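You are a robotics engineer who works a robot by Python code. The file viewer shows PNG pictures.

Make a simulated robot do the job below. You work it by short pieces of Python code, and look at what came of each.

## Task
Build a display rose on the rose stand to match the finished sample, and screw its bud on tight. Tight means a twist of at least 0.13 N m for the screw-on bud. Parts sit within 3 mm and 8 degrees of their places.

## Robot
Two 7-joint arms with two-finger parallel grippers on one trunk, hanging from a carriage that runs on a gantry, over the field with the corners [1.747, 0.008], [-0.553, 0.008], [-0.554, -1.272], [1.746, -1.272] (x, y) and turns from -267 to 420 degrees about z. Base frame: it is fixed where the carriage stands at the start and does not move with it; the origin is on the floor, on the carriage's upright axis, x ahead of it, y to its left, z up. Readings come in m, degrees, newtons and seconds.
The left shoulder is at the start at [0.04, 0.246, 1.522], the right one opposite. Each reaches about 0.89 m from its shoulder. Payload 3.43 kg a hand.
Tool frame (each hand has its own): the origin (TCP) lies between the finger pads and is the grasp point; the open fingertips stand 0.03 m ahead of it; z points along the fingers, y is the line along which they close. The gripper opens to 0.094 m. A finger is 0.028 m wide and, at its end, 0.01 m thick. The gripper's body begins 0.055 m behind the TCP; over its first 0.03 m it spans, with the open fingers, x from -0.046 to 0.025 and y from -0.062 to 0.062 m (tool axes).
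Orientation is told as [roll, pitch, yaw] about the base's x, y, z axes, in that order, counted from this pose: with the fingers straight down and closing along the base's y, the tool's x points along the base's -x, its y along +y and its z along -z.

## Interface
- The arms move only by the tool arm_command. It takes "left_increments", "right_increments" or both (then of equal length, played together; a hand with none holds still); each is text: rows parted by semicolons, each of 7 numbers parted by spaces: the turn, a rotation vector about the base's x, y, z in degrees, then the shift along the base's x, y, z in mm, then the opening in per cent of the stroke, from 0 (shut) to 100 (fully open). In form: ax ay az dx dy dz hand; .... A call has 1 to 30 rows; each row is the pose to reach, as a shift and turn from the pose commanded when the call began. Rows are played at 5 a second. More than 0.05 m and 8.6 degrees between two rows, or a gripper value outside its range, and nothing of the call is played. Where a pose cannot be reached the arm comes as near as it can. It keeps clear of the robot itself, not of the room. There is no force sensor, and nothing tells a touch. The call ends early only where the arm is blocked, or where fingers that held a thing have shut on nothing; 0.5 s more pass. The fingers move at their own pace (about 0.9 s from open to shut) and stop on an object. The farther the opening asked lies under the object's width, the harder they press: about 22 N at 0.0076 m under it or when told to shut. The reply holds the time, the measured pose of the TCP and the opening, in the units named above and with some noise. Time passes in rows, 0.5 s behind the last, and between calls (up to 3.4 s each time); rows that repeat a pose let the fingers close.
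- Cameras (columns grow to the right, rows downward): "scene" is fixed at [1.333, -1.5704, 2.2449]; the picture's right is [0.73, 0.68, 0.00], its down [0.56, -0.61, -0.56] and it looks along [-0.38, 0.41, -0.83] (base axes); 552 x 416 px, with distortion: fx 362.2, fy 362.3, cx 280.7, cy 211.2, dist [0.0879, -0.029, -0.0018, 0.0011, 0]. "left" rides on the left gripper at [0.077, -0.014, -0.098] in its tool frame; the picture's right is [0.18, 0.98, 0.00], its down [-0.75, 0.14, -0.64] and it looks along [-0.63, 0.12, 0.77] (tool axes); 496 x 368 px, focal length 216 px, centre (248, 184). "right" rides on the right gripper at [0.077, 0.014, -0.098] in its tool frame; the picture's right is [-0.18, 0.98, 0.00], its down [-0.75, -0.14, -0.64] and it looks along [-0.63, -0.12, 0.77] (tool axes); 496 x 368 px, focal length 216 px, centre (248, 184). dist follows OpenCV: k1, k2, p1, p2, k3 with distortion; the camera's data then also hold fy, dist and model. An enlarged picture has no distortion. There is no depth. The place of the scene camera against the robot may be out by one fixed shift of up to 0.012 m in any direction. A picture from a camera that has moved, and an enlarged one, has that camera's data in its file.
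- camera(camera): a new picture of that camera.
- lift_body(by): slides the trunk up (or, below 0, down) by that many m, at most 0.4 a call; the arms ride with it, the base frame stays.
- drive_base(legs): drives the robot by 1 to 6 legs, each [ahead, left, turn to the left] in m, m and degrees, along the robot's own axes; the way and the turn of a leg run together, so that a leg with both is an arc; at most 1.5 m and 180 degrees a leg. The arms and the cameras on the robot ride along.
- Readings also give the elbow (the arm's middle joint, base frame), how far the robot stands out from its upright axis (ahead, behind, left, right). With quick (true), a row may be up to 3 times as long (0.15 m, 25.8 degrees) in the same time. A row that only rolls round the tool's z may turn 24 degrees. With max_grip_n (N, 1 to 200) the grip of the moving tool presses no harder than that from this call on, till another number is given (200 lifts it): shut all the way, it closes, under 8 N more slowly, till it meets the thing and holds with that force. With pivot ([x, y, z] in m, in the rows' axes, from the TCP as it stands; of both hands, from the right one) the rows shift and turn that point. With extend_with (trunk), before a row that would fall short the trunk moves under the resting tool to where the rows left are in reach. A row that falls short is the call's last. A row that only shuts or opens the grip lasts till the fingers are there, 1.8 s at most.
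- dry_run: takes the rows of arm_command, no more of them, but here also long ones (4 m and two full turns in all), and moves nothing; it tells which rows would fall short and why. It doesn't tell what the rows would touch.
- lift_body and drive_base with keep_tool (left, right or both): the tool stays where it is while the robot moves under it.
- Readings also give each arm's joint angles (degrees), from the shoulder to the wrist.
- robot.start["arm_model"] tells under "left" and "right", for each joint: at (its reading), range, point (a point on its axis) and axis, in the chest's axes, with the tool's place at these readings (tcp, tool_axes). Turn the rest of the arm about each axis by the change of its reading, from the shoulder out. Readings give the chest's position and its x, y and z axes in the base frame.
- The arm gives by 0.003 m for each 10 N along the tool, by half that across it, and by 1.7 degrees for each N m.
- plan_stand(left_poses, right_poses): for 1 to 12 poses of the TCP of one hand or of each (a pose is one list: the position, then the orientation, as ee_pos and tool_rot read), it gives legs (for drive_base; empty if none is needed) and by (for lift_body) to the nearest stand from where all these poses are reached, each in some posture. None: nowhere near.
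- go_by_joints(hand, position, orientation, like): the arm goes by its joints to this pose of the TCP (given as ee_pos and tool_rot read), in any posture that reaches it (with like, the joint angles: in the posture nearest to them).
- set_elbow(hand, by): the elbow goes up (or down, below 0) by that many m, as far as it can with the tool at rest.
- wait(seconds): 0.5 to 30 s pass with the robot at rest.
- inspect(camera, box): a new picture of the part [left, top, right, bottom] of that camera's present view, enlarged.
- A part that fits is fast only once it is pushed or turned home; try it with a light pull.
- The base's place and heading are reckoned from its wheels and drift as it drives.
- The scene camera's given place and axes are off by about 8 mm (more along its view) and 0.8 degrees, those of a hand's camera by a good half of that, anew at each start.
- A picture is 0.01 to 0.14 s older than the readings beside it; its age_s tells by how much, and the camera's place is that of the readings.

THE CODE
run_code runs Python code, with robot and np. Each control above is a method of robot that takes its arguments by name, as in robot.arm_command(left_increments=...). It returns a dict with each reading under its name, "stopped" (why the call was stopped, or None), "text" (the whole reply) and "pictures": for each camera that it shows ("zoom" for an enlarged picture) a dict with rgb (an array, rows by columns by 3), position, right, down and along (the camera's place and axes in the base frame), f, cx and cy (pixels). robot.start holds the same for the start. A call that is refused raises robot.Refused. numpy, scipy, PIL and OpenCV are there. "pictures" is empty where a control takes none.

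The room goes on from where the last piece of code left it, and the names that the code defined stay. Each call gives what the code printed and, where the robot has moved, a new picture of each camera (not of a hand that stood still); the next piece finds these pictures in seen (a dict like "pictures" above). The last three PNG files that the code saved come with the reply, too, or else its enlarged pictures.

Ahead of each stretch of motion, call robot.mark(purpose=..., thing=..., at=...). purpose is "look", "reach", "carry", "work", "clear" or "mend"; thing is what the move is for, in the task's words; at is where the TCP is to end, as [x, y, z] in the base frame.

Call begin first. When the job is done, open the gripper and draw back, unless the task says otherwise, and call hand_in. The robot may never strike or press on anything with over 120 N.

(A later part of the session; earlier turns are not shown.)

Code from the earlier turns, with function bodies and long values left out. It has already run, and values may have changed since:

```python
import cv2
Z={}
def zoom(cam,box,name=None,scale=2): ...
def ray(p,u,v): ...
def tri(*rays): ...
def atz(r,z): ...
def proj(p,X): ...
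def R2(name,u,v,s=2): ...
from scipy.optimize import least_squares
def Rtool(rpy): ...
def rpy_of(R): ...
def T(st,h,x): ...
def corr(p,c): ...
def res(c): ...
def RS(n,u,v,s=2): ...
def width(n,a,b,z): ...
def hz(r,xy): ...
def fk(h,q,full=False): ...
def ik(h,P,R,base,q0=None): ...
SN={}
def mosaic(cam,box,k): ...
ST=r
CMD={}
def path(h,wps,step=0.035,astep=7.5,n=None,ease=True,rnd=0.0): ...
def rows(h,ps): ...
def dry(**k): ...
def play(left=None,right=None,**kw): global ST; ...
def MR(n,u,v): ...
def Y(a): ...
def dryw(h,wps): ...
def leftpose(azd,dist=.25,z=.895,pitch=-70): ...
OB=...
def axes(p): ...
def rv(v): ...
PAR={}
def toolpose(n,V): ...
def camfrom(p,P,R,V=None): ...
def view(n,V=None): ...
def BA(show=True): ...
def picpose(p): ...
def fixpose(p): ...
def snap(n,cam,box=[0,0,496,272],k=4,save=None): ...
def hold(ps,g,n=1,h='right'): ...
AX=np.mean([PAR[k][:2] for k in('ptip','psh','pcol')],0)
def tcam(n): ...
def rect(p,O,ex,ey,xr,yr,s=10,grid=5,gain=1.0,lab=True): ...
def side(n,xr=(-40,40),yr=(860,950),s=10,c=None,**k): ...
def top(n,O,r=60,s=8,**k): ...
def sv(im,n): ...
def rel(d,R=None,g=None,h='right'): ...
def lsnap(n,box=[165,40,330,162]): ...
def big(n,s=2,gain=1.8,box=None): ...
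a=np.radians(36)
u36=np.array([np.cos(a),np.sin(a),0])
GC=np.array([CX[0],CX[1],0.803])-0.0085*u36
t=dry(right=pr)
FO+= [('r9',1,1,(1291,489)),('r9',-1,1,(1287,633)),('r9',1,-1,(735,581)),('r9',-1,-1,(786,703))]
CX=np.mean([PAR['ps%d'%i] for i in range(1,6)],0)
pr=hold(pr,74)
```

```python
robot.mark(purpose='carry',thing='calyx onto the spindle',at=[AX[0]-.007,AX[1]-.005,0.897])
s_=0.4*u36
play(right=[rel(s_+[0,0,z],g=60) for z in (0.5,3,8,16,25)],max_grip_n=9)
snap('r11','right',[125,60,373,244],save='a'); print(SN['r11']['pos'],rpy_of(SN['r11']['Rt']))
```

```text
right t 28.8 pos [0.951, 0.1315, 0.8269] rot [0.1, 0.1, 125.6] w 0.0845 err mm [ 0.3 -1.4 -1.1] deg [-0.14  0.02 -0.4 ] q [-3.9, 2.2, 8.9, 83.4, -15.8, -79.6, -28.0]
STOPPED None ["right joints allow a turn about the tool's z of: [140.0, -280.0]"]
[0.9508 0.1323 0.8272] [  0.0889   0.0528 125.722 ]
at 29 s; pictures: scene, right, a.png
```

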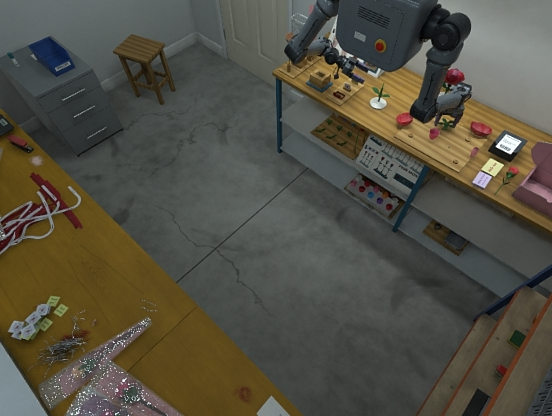

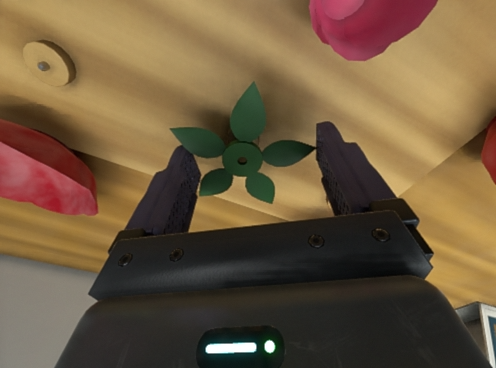

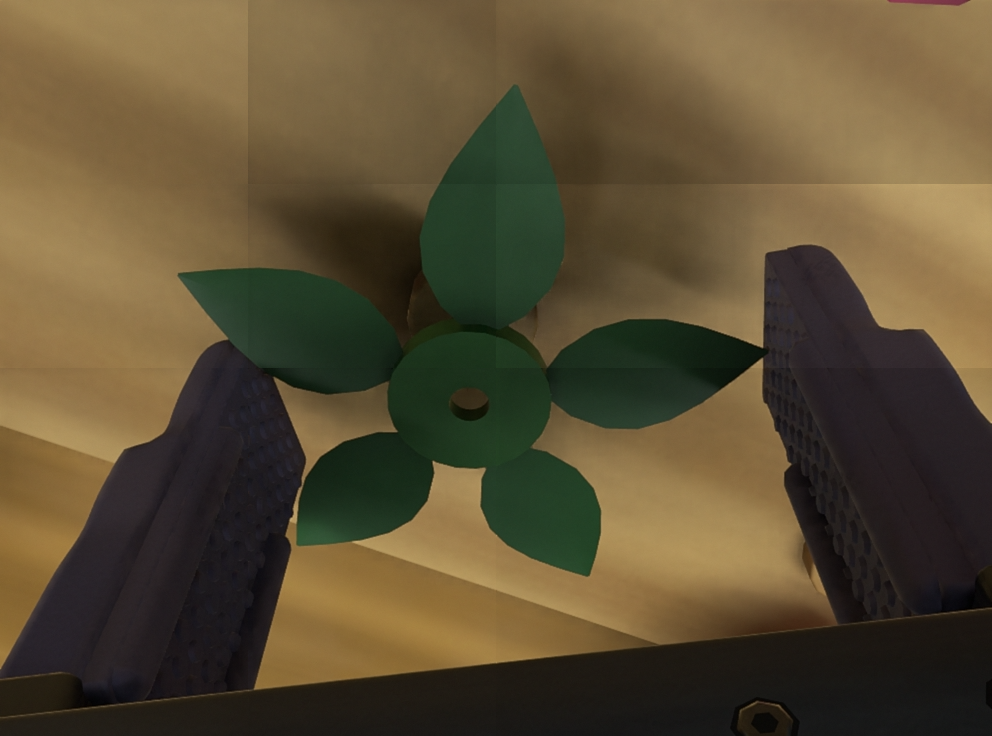

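```python
AX=np.mean([PAR[k][:2] for k in('ptip','psh','pcol')],0); ZT=0.9054
hc=atz(ray(tcam('r11'),469,404),0.0222); tp=[atz(ray(tcam('r11'),*uv),0.024) for uv in [(516,84),(769,351),(589,576),(297,545),(178,274)]]
print(hc,np.mean(tp,0),[np.linalg.norm(t-np.mean(tp,0)).round(4) for t in tp],[round(np.degrees(np.arctan2(*(Y(126)@(t-np.mean(tp,0)))[1::-1]))%72,1) for t in tp])
Rc=Y(124.5); Pc=np.r_[AX,ZT+0.004+0.004]-Rc@hc
pr=path('right',[((0.93,0.13,0.87),Y(126),60),((0.68,0.09,0.955),Rc,60),(Pc+[0,0,.015],Rc,60),(Pc,Rc,60)],rnd=0.7,step=0.033)
t=dry(right=pr); print(len(pr),t,Pc)
if t.startswith('every'):
    play(right=pr)
    snap('r12','right',[125,20,373,204],save='a'); print(SN['r12']['pos'],rpy_of(SN['r12']['Rt']))
    lsnap('l12'); sv(side('l12',(-55,55),(865,935),s=10,gain=1.6),'b')
```

```text
[-0.0013 -0.0083  0.0222] [-0.0005 -0.008   0.024 ] [np.float64(0.0506), np.float64(0.0506), np.float64(0.0506), np.float64(0.0507), np.float64(0.0505)] [np.float64(71.4), np.float64(71.5), np.float64(71.6), np.float64(71.4), np.float64(71.5)]
15 every row is in reach [0.5639 0.068  0.9356]
right t 32.3 pos [0.5636, 0.0676, 0.9369] rot [0.1, 0.1, 124.6] w 0.0845 err mm [-0.3 -0.4  1.3] deg [-0.14  0.03  0.1 ] q [5.8, -6.8, -47.6, 86.9, -1.4, -95.9, 15.9]
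STOPPED None ["right joints allow a turn about the tool's z of: [110.0, -70.0]"]
[0.5641 0.0681 0.9376] [  0.0851   0.0879 124.5154]
at 32 s; pictures: scene, right, a.png, b.png
```

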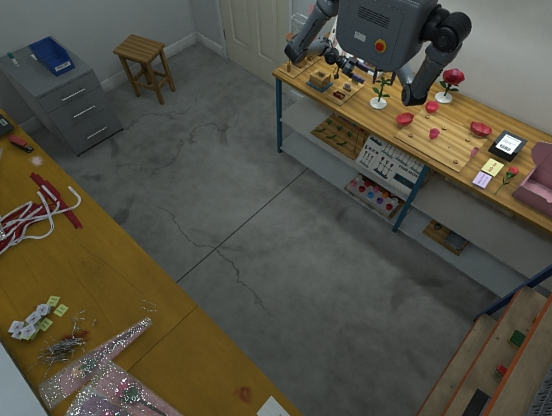

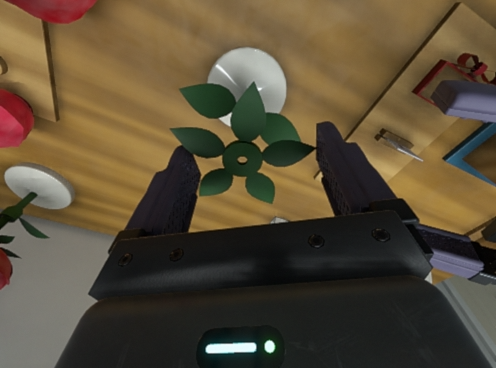

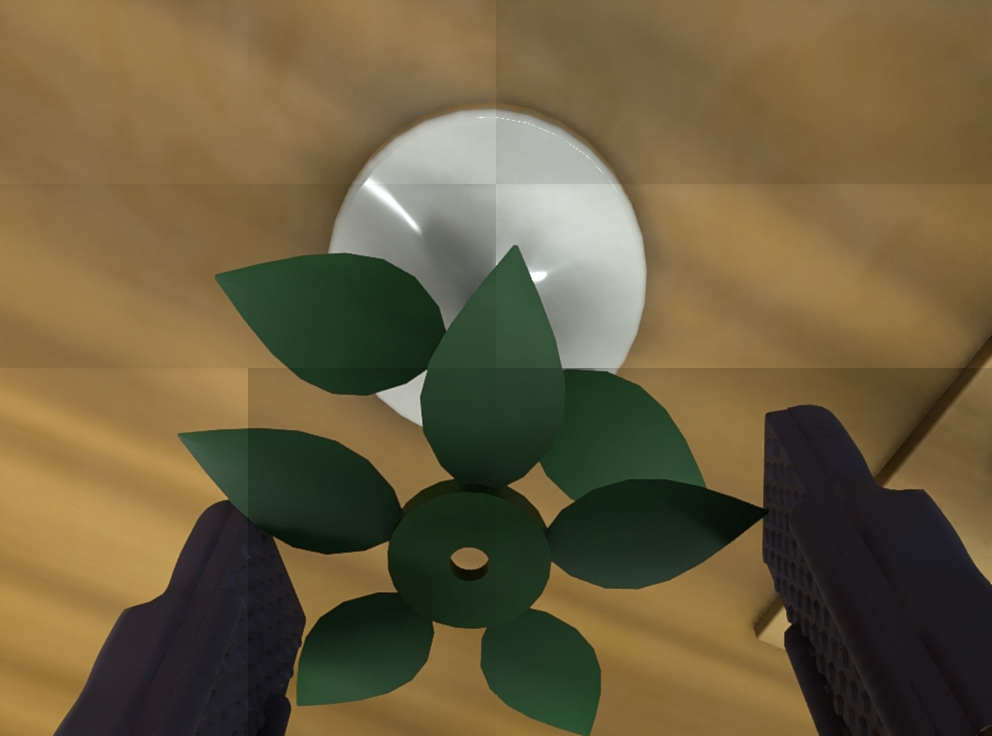

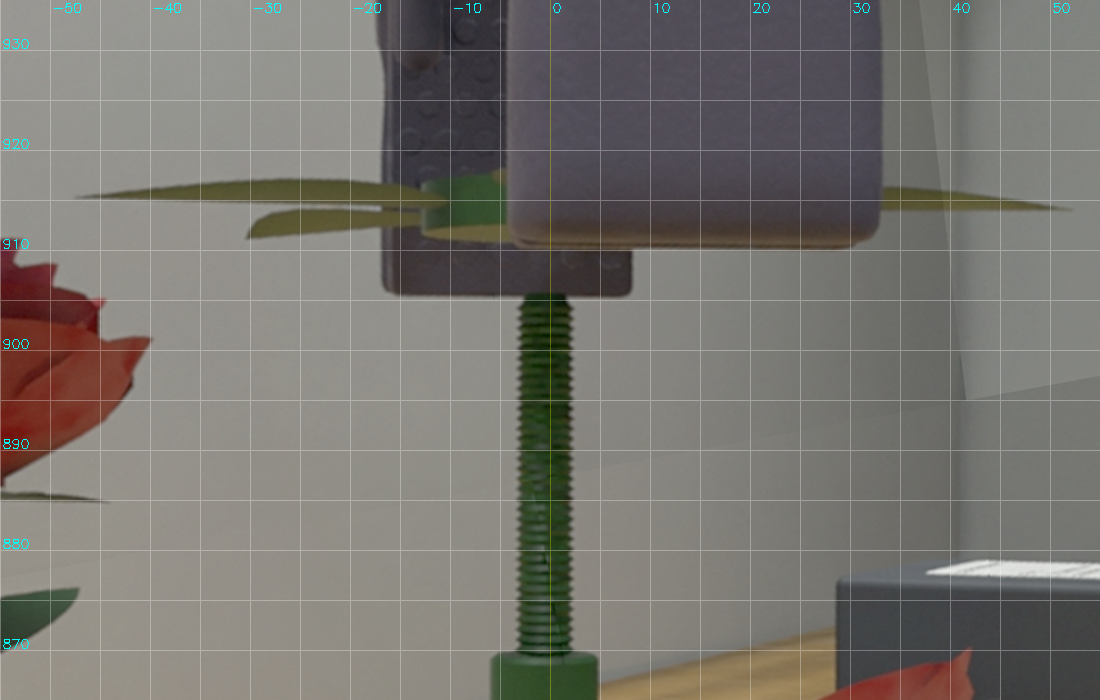

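```python
from scipy.ndimage import map_coordinates,gaussian_filter1d
def basefit(n,z=0.768):
    p=view(n); im=p['rgb'].astype(float); pts=[]
    rr=np.arange(43,53,.1)/1000
    for t in np.radians(np.arange(0,360,2)):
        X=np.c_[AX[0]+rr*np.cos(t),AX[1]+rr*np.sin(t),np.full(len(rr),z)]; uv=proj(p,X)-.5
        if uv.min()<0 or uv[:,0].max()>im.shape[1]-1 or uv[:,1].max()>im.shape[0]-1: continue
        c=np.array([map_coordinates(im[...,k],uv.T[::-1],order=1) for k in range(3)])
        ra=c[2]/(c[0]+1)
        if c[:,:8].min()>90 and ra[:8].min()>.85 and ra[-8:].max()<.6 and (c[0]>c[1]*.9).all():
            i=np.argmin(gaussian_filter1d(c[2],2,order=1)); pts.append(X[i,:2]-AX)
    pts=np.array(pts)*1000
    s=least_squares(lambda x:np.linalg.norm(pts-x[:2],axis=1)-x[2],[0,0,48],loss='soft_l1',f_scale=.3)
    return s.x.round(2),len(pts),np.std(s.fun).round(2)
for n in('r6','r7','r8','r12'): print(n,basefit(n),(SN[n]['pos'][:2]-AX)*1000)
hc=atz(ray(tcam('r11'),469,404),0.021); print(hc,((SN['r12']['pos']+SN['r12']['Rt']@hc)-[*AX,0])*1000)
dL=AX-view('l4')['position'][:2]; dL/=np.linalg.norm(dL); eL=np.array([dL[1],-dL[0]]); print(dL,eL)
```

```text
r6 (array([-0.82, -0.03, 47.82]), 102, np.float64(0.38)) [-1.3296 -0.8647]
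r7 (array([-1.13,  0.44, 48.01]), 95, np.float64(0.4)) [0.5212 1.4948]
r8 (array([-1.4 , -0.1 , 48.14]), 112, np.float64(0.38)) [-1.0373 -0.9148]
r12 (array([-1.4 ,  1.55, 48.08]), 97, np.float64(0.35)) [-5.9162 -5.6667]
[-0.0005 -0.0081  0.021 ] [  0.4369  -0.7226 916.5841]
[0.9085 0.418 ] [ 0.418  -0.9085]
at 32 s; pictures: none, as the robot has not moved
```

```python
play(right=[rel((-1.3,1.1,z)) for z in (-1.5,-3.5,-6)])
snap('r13','right',[125,20,373,204],save='a'); print(SN['r13']['pos'],rpy_of(SN['r13']['Rt']),basefit('r13'),((SN['r13']['pos']+SN['r13']['Rt']@hc)-[*AX,0])*1000)
lsnap('l13'); sv(side('l13',(-55,55),(865,935),s=10,gain=1.6),'b')
```

```text
right t 33.1 pos [0.5626, 0.0682, 0.9303] rot [0.1, 0.1, 124.6] w 0.0845 err mm [ 0.  -0.9  0.7] deg [-0.14  0.03  0.1 ] q [6.2, -7.1, -47.6, 85.2, -1.4, -94.7, 15.8]
STOPPED None ["right joints allow a turn about the tool's z of: [90.0, -70.0]"]
[0.5627 0.0697 0.9301] [  0.0876   0.1093 124.5764] (array([-0.35,  0.82, 47.9 ]), 98, np.float64(0.34)) [ -0.9548   0.9175 909.0685]
at 33 s; pictures: scene, right, a.png, b.png
```

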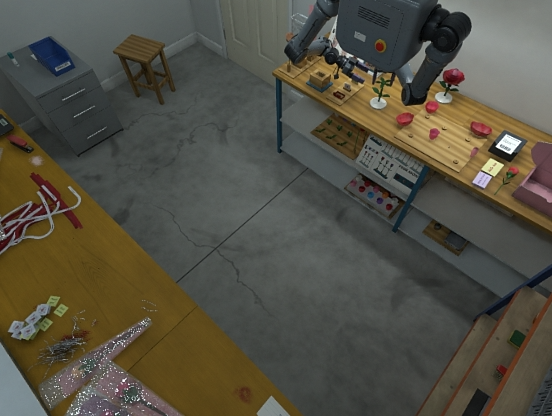

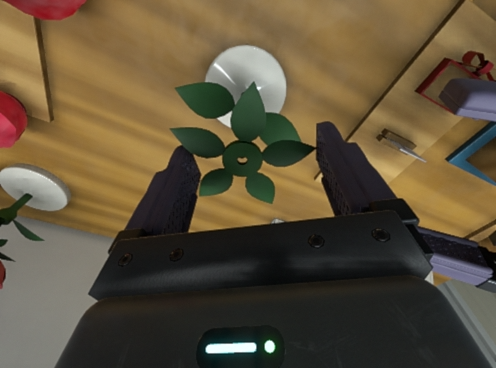

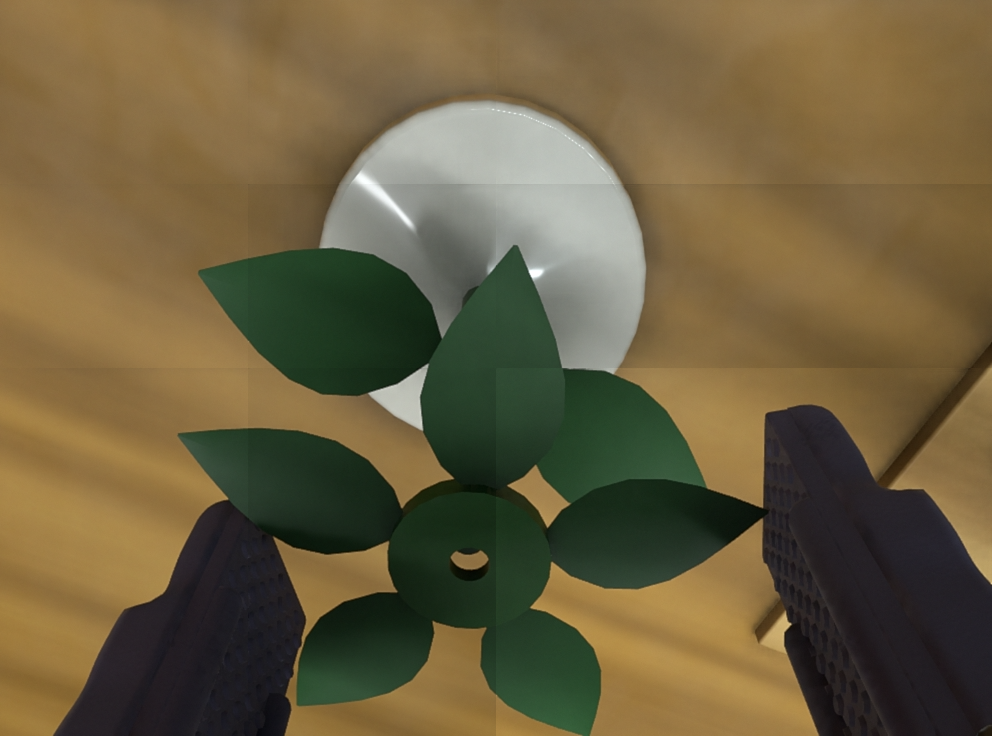

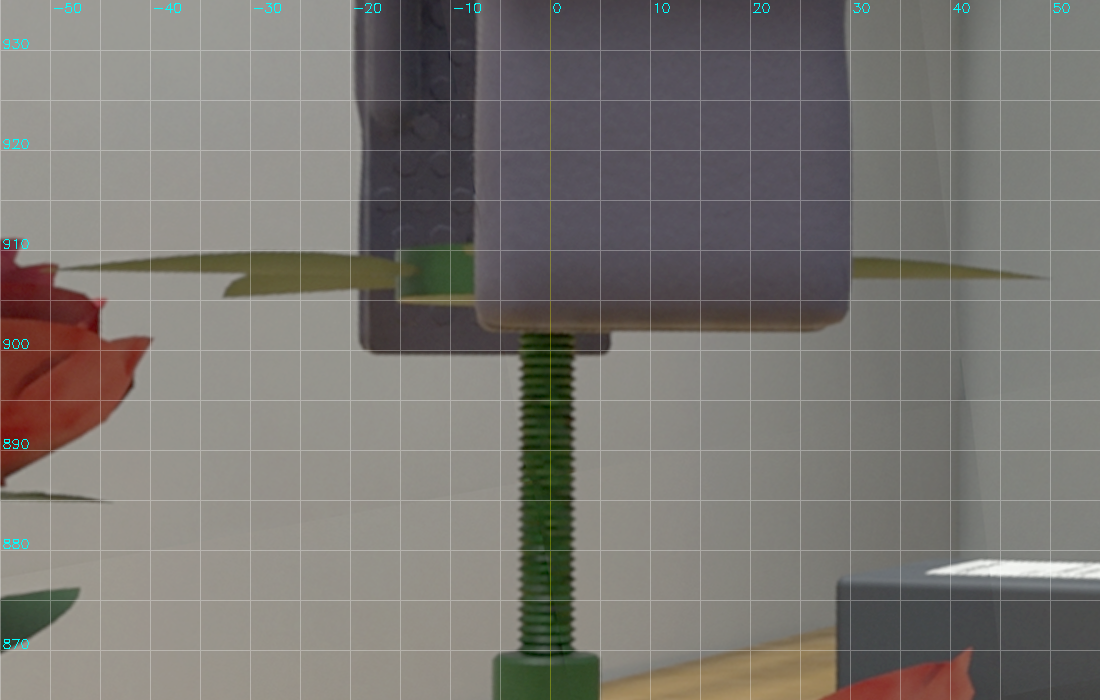

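```python
play(right=[rel((0.55,-0.7,z)) for z in (-0.5,-2.5,-6,-13,-22,-30,-34.5)])
snap('r14','right',[125,20,373,204],save='a'); print(SN['r14']['pos'],rpy_of(SN['r14']['Rt']),basefit('r14'),((SN['r14']['pos']+SN['r14']['Rt']@hc)-[*AX,0])*1000)
lsnap('l14'); sv(side('l14',(-55,55),(850,920),s=10,gain=1.6),'b')
```

```text
right t 35.0 pos [0.5642, 0.0686, 0.8949] rot [0.1, 0.1, 124.6] w 0.0845 err mm [ 1.1  0.2 -0.2] deg [-0.14  0.03  0.1 ] q [6.3, -7.1, -47.8, 79.6, -1.3, -89.1, 15.9]
STOPPED None ["right joints allow a turn about the tool's z of: [50.0, -330.0]"]
[0.5639 0.0679 0.8949] [  0.0464   0.1377 124.5131] (array([ 0.4 ,  0.29, 47.87]), 98, np.float64(0.33)) [  0.3061  -0.8878 873.8808]
at 35 s; pictures: scene, right, a.png, b.png
```

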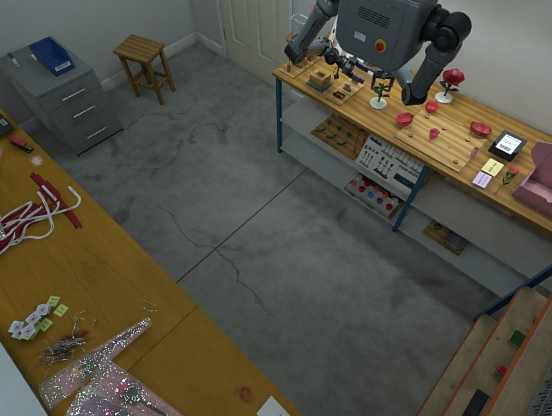

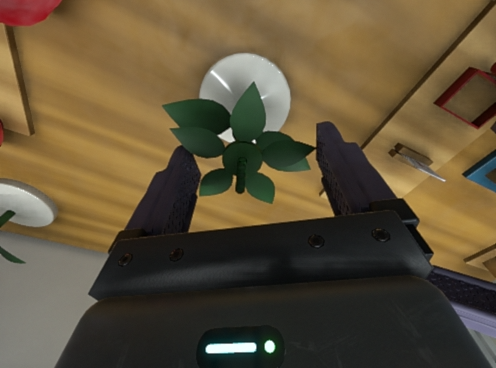

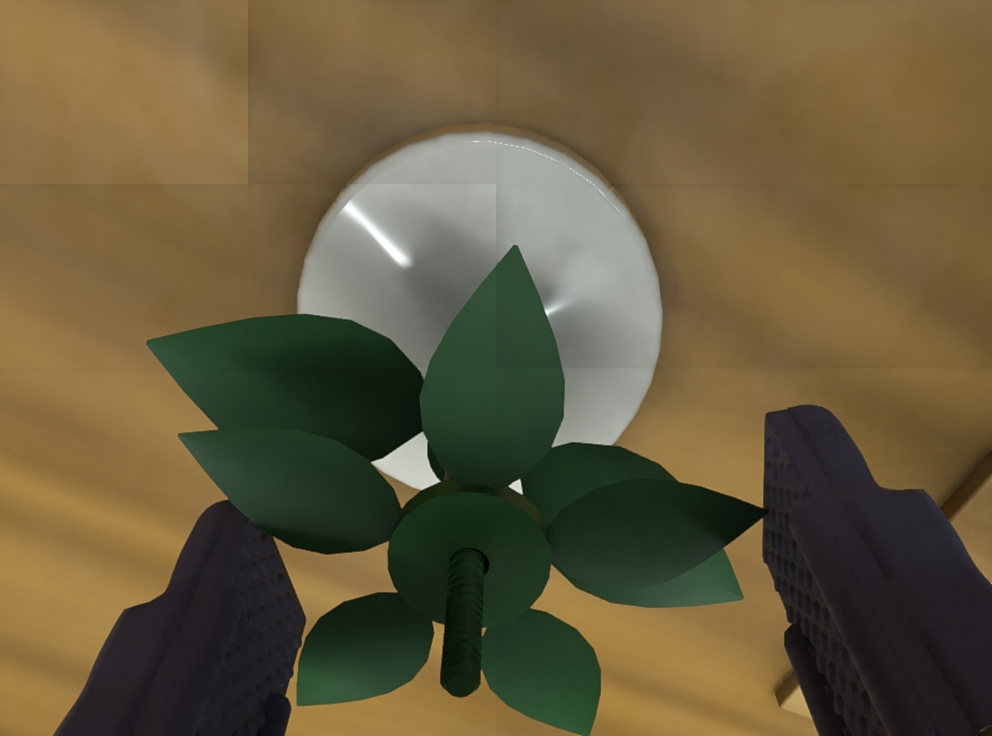

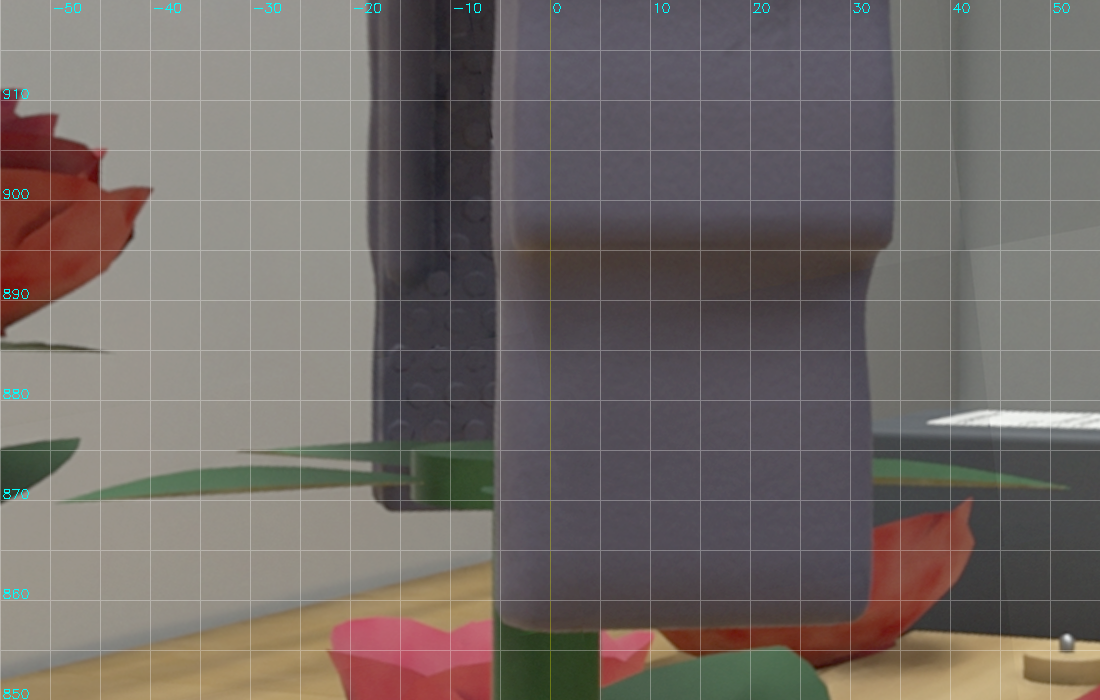

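```python
def crop(n,box,s=2,gain=1.0,clahe=False,step=50):
    im=SN[n]['rgb'][box[1]:box[3],box[0]:box[2]]
    im=(255*(im/255.)**(1/gain)).astype(np.uint8)
    if clahe:
        f=im.astype(float); f=f+2.5*(cv2.GaussianBlur(f,(0,0),.8)-cv2.GaussianBlur(f,(0,0),4)); im=f.clip(0,255).astype(np.uint8)
    im=cv2.resize(im,None,fx=s,fy=s,interpolation=cv2.INTER_CUBIC)
    return im
sv(crop('r1',[0,80,420,420],3,clahe=True),'a'); sv(crop('r2',[0,120,320,480],3,clahe=True),'b'); sv(crop('r3',[250,660,600,860],3,clahe=True),'c')
```

```text
at 35 s; pictures: a.png, b.png, c.png
```

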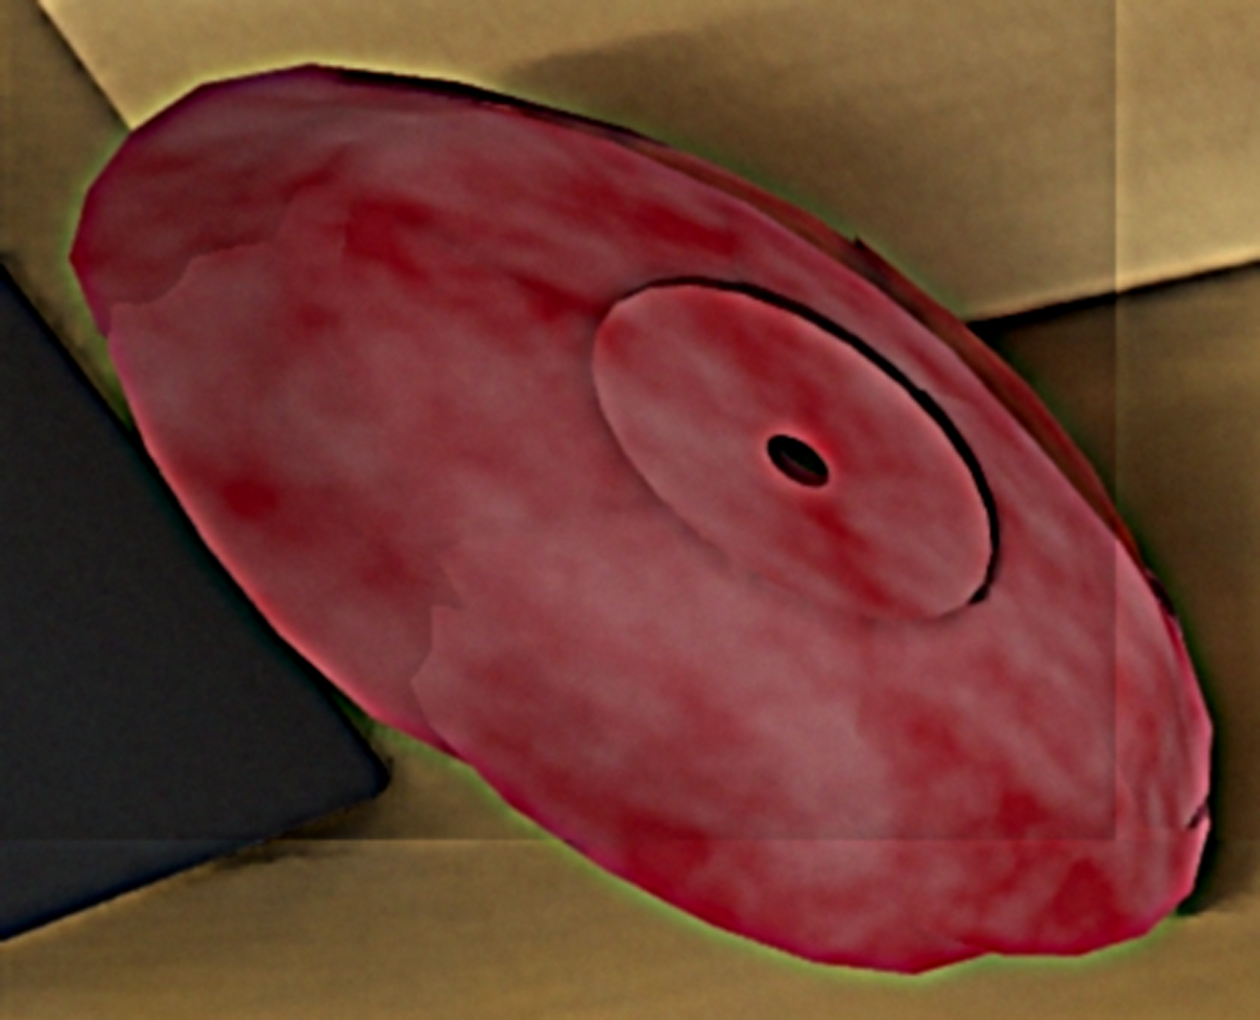

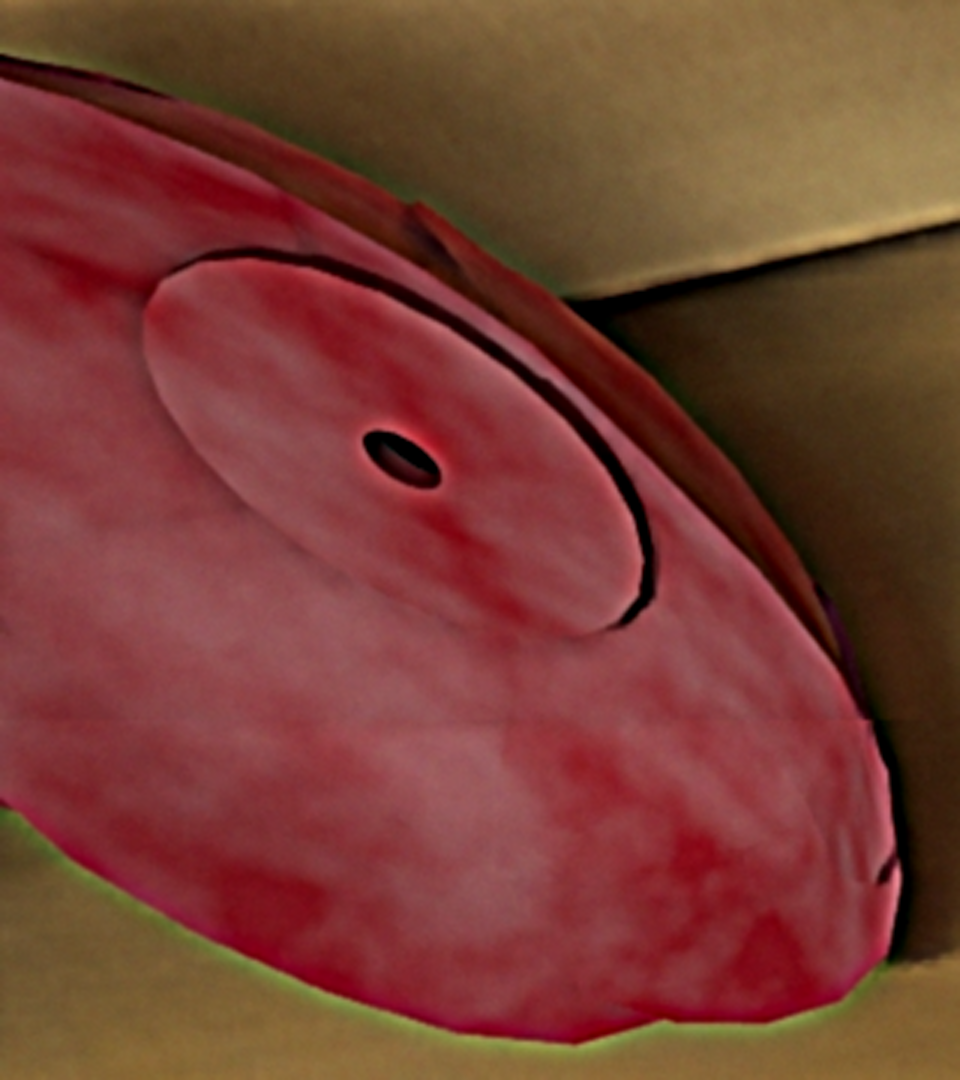

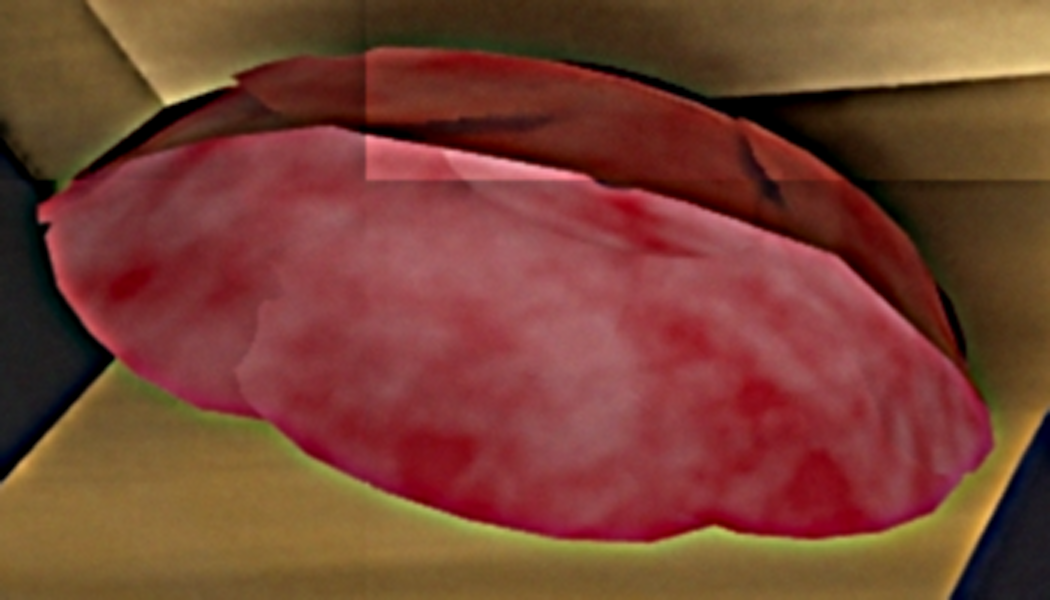

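```python
def tiltR(a): return rv([a[0],a[1],0])
def plane_pts(p,uvs,O,R):
    out=[]
    for uv in uvs:
        o,d=ray(p,*uv); t=((O-o)@R[:,2])/(d@R[:,2]); out.append(R.T@(o+t*d-O))
    return np.array(out)
def C(n,box,s,pts): return (n,np.array(pts,float)/s+box[:2])
def cupfit(hub,rim,hole,x0):
    def f(x):
        O=x[:3]; R=tiltR(x[3:5]); r=[]
        for n,uv in hub: r+=list((np.linalg.norm(plane_pts(view(n),uv,O,R),axis=1)-x[5])/.0003)
        for n,uv in hole: r+=list(plane_pts(view(n),uv,O,R)[0,:2]/.0003)
        for n,uv in rim: r+=list((np.linalg.norm(plane_pts(view(n),uv,O+R[:,2]*x[7],R),axis=1)-x[6])/.002)
        return r
    s=least_squares(f,x0,x_scale=[.001]*3+[.02]*2+[.001]*3,loss='soft_l1'); x=s.x
    n=tiltR(x[3:5])[:,2]; print('O',x[:3],'tilt',np.degrees(np.arccos(n[2])).round(1),'toward',np.degrees(np.arctan2(n[1],n[0])).round(1),'rhub,rrim,h',x[5:]*1000,'rms',np.std(s.fun).round(2))
    return x[:3],tiltR(x[3:5]),x[5:]
b1=[0,80];b2=[0,120];b3=[250,660]
hub1=[C('r1',b1,3,[(594,360),(615,303),(690,285),(780,308),(860,360),(930,420),(975,490),(990,550),(970,602),(930,618),(690,530),(620,440)]),C('r2',b2,3,[(143,335),(170,275),(240,258),(340,275),(450,330),(560,412),(625,500),(641,570),(610,628),(245,505),(175,425)])]
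rim1=[C('r1',b1,3,[(72,258),(130,133),(200,85),(315,66),(620,145),(850,275),(1115,535),(1211,735),(1190,895),(1080,953),(915,972),(720,935),(510,805),(375,718),(210,550),(140,440)]),
C('r3',b3,3,[(40,210),(130,158),(330,127),(600,182),(835,255),(990,430),(935,510),(800,540),(650,542),(470,520),(305,452),(200,408),(85,325)]),
C('Ssb',[0,0],1,[(527,212),(538,168),(575,162),(660,182),(720,212),(775,238),(808,280),(812,315),(760,336),(680,315),(598,275),(550,238)]),
C('r9',[0,0],1,[(20,403),(160,448),(330,545),(440,642),(462,715),(445,751),(365,755),(260,727),(150,697),(20,630)])]
O1,R1,D1=cupfit(hub1,rim1,[C('r1',b1,3,[(798,461)]),C('r2',b2,3,[(402,459)])],[1.1,.223,.772,-.3,0,.021,.056,.033])
def unwrap(n,O,R,prof,s=4,zs=5,gain=1.0,zmax=45,p=None):
    th=np.radians(np.arange(-180*s,180*s)/s); z=np.arange(zmax*zs,0,-1)/zs
    r=np.interp(z,*np.array(prof).T)
    X=O+np.stack([r[:,None]*np.cos(th),r[:,None]*np.sin(th),z[:,None]+0*th],-1)/1000@R.T
    p=p or view(n); uv=(proj(p,X)-.5).astype(np.float32); f=p['rgb'].astype(np.float32); f=f+1.5*(cv2.GaussianBlur(f,(0,0),.8)-cv2.GaussianBlur(f,(0,0),4))
    im=cv2.remap(f,uv[...,0],uv[...,1],cv2.INTER_CUBIC).clip(0,255); im=(255*(im/255.)**(1/gain)).astype(np.uint8)
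    for t in range(-180,180,10):
        cv2.line(im,((t+180)*s,0),((t+180)*s,8),(255,255,0),1)
        if t%30==0: cv2.putText(im,str(t),((t+180)*s-8,22),0,.45,(0,255,255),1)
    return im
PR1=[(0,24),(12,45),(23,51),(33,56.5),(45,63)]
sv(np.vstack([unwrap(n,O1,R1,PR1) for n in('r1','r3','Ssb','r9')]),'a')
```

```text
O [1.105  0.2237 0.7722] tilt 16.7 toward 89.9 rhub,rrim,h [21.9275 57.2623 30.4036] rms 0.89
at 35 s; pictures: a.png
```

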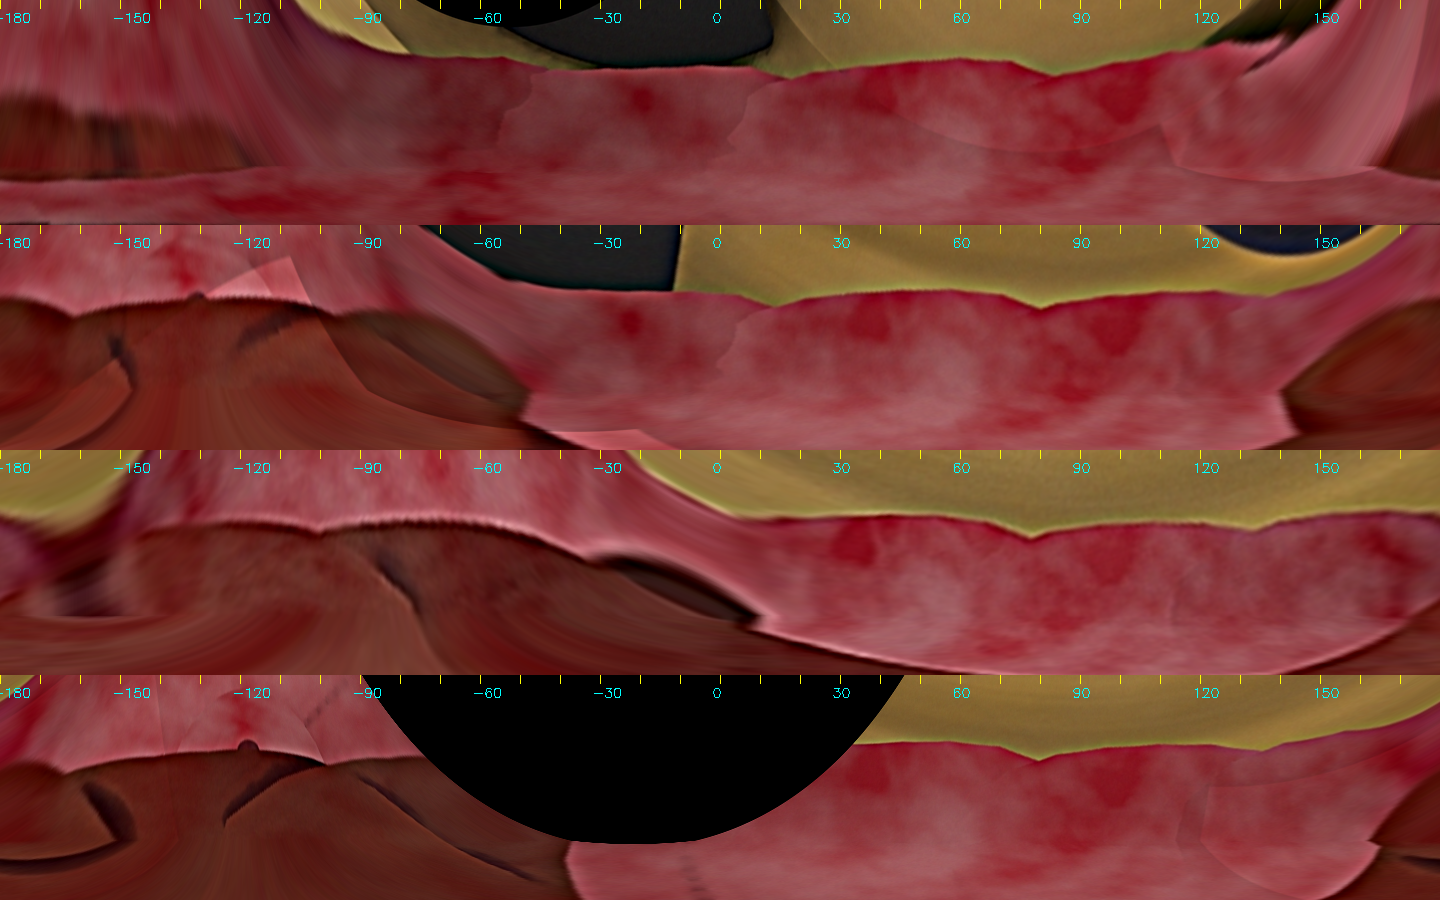

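```python
for n,a_ in(('samp1','r1'),('samp2','r2')):
    p=dict(Z[n]); p['cam']='right'; p['as']=a_; SN[n]=p
SC=(PAR['pslt-']+PAR['pslt+'])/2; print(SC)
OS=np.r_[SC[:2],0.8795]
sv(np.vstack([unwrap(n,OS,np.eye(3),PR1,gain=1.5) for n in('samp1','samp2','Sss','l6')]),'a')
def enh(n,k=2.5,sg=5):
    p=view(n); f=cv2.GaussianBlur(p['rgb'].astype(np.float32),(0,0),.6); p['rgb']=(f+k*(f-cv2.GaussianBlur(f,(0,0),sg))).clip(0,255).astype(np.uint8); return p
def polar(p,O,R=np.eye(3),r=65,s=8,rings=(),gain=1.5):
    im=rect(p,O,R[:,0],R[:,1],(-r,r),(-r,r),s,grid=0,gain=gain); c=r*s
    for q in rings:
        for t in range(-180,180,10):
            a=np.radians(t); P=(int(c+q*s*np.cos(a)),int(c-q*s*np.sin(a))); cv2.circle(im,P,1 if t%30 else 2,(255,255,0),-1)
            if t%30==0: cv2.putText(im,str(t),(int(c+(q*s+22)*np.cos(a))-14,int(c-(q*s+16)*np.sin(a))+4),0,.42,(0,255,255),1)
    return im
sv(np.hstack([polar(enh(n),OS+[0,0,.0304],rings=[57],s=5) for n in('samp1','samp2','Sss')]),'b')
```

```text
[0.8262 0.3591 0.8468]
at 35 s; pictures: a.png, b.png
```

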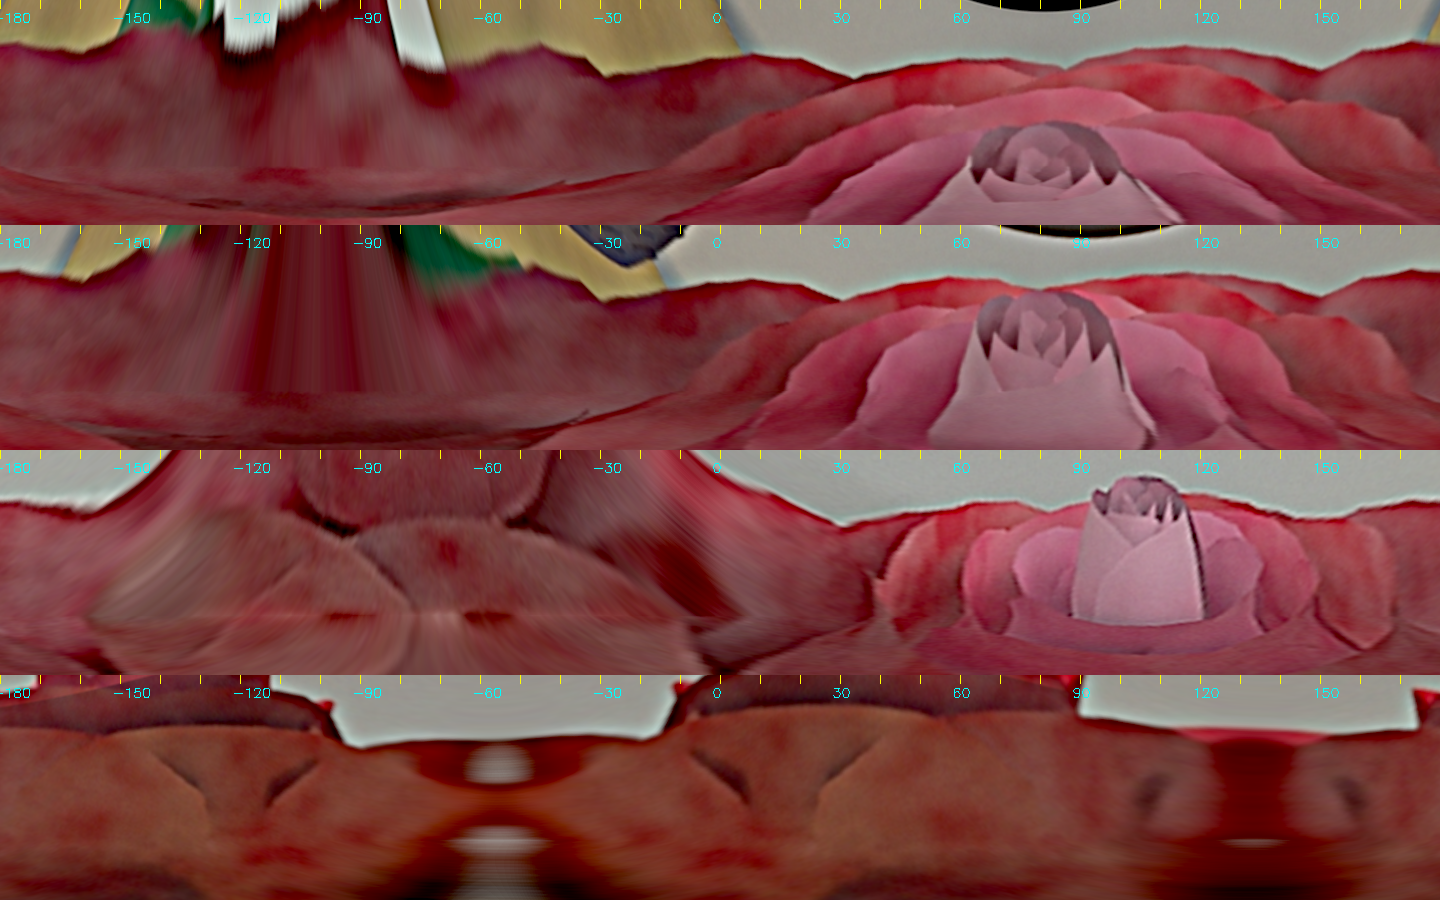

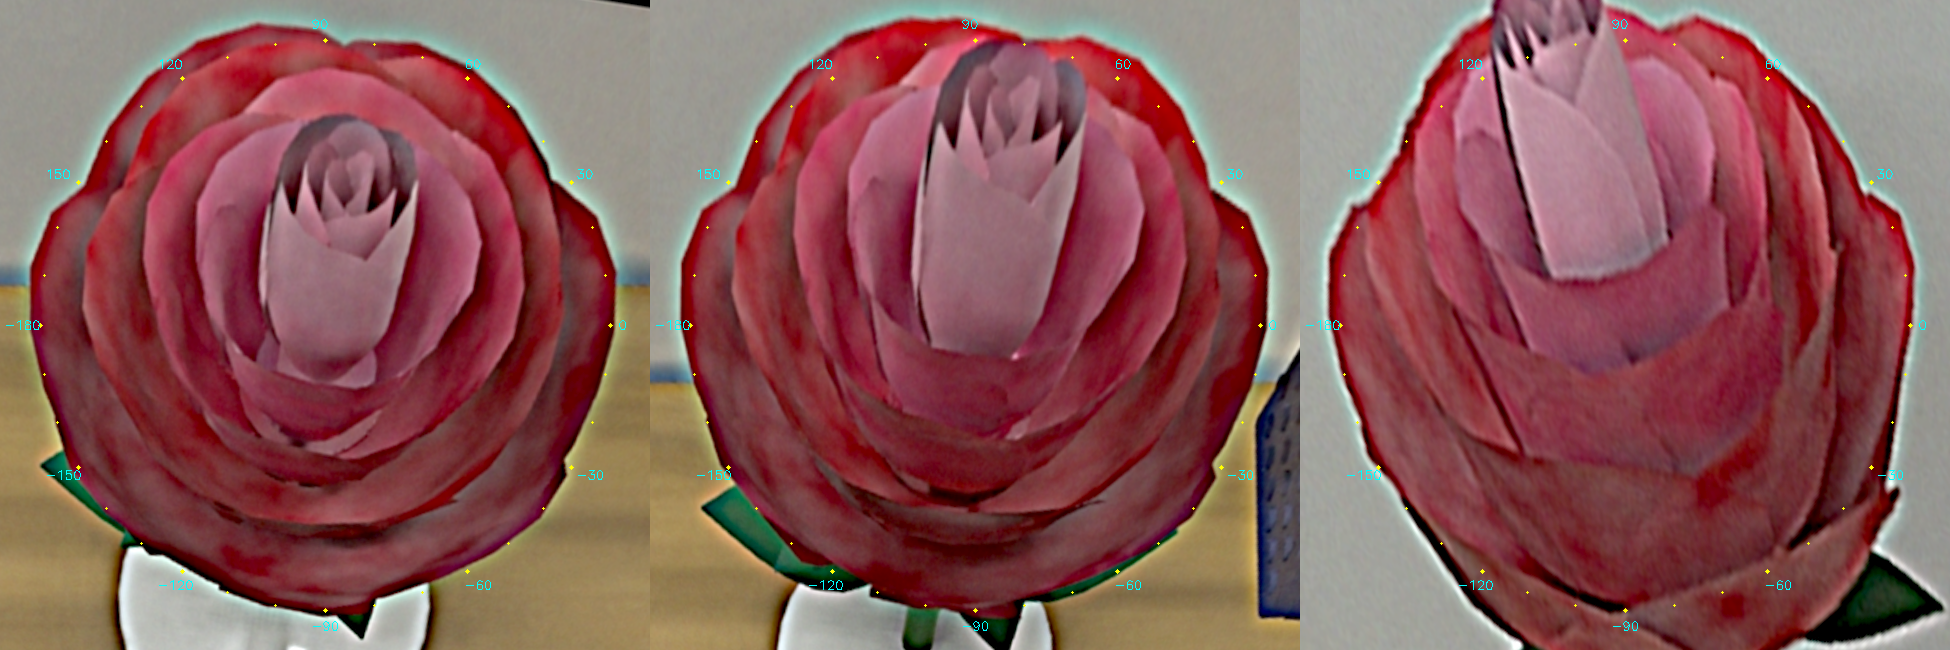

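```python
def rimgrasp(az,r,z,slope,depth,sgn=1):
    a=np.radians(az); s=np.radians(slope); er=np.array([np.cos(a),np.sin(a),0]); ez=np.array([0,0,1.])
    zt=-(np.sin(s)*er+np.cos(s)*ez); yt=sgn*(np.cos(s)*er-np.sin(s)*ez)
    return r*er+z*ez+zt*(depth-0.03),np.array([np.cross(yt,zt),yt,zt]).T
def RZ(a): return rv([0,0,np.radians(a)])
for sgn in(1,-1):
    gp,gR=rimgrasp(-72,.056,.032,28,.019,sgn)
    GP,GR=O1+R1@gp,R1@gR; FP,FR=np.r_[AX,.8795]+RZ(12.5)@gp,RZ(12.5)@gR
    print(GP,rpy_of(GR),FP,rpy_of(FR))
    pre=GP-0.05*GR[:,2]
    wp=[rel((0,0,55),g=100),((0.66,0.08,0.96),CMD['right'][1],90),(pre+[-.03,0,.04],GR,30),(pre,GR,28)]
    pr=path('right',wp,rnd=.7,step=.04); print(len(pr),dry(right=pr))
    print(dryw('right',wp+[(GP,GR,28),(GP+[0,0,.05],GR,28),(FP+[0.1,0,.06],FR,28),(FP+[0,0,.04],FR,28),(FP,FR,28)]))
```

```text
[1.124  0.1799 0.8288] [ -12.098    -5.1283 -162.7167] [0.601  0.021  0.9212] [ -28.     0.  -149.5]
18 every row is in reach
every row is in reach
[1.124  0.1799 0.8288] [12.098   5.1283 17.2833] [0.601  0.021  0.9212] [28.   0.  30.5]
21 every row is in reach
every row is in reach
at 35 s; pictures: scene
```

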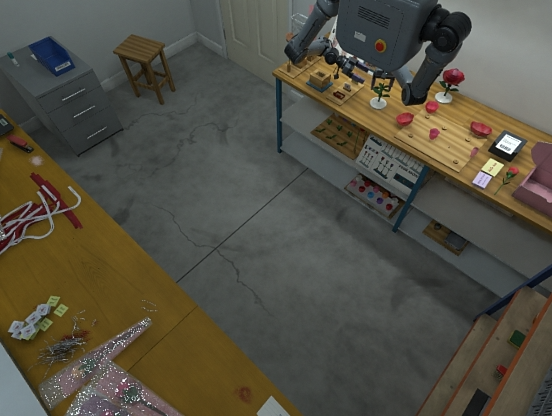

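```python
gp,gR=rimgrasp(-72,.056,.032,28,.019,1); GP,GR=O1+R1@gp,R1@gR; pre=GP-0.05*GR[:,2]
robot.mark(purpose='clear',thing='calyx',at=list(rel((0,0,55))[0]))
play(right=[rel((0,0,-.3),g=100)])
wp=[rel((0,0,58),g=100),((0.66,0.08,0.96),Y(130),90),(pre+[-.02,0,.03],GR,30),(pre,GR,28)]
pr=path('right',wp,rnd=.7,step=.04); t=dry(right=pr); print(t)
if t.startswith('every') and ST['right_width']>0.09:
    robot.mark(purpose='reach',thing='largest petal cup',at=list(GP))
    play(right=pr)
    snap('r15','right',save='a'); print(SN['r15']['pos'],rpy_of(SN['r15']['Rt']))
    lsnap('l15'); sv(side('l15',(-55,55),(850,920),s=10,gain=1.6),'b')
```

```text
right t 35.7 pos [0.5641, 0.0686, 0.8948] rot [0.1, 0.1, 124.6] w 0.094 err mm [ 1.   0.2 -0. ] deg [-0.14  0.03  0.1 ] q [6.3, -7.1, -47.8, 79.6, -1.3, -89.1, 15.9]
STOPPED None ["right joints allow a turn about the tool's z of: [50.0, -330.0]"]
every row is in reach
right t 39.8 pos [1.1297, 0.1725, 0.8775] rot [-12.1, -5.3, -162.6] w 0.0259 err mm [-1.5  1.3 -0. ] deg [-0.05  0.16  0.12] q [11.6, 7.6, 46.9, 69.5, -52.0, -77.6, -101.9]
STOPPED None ["right joints allow a turn about the tool's z of: [360.0, -140.0]"]
[1.1306 0.1723 0.8773] [ -12.0798   -5.2657 -162.5686]
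at 40 s; pictures: scene, right, a.png, b.png
```

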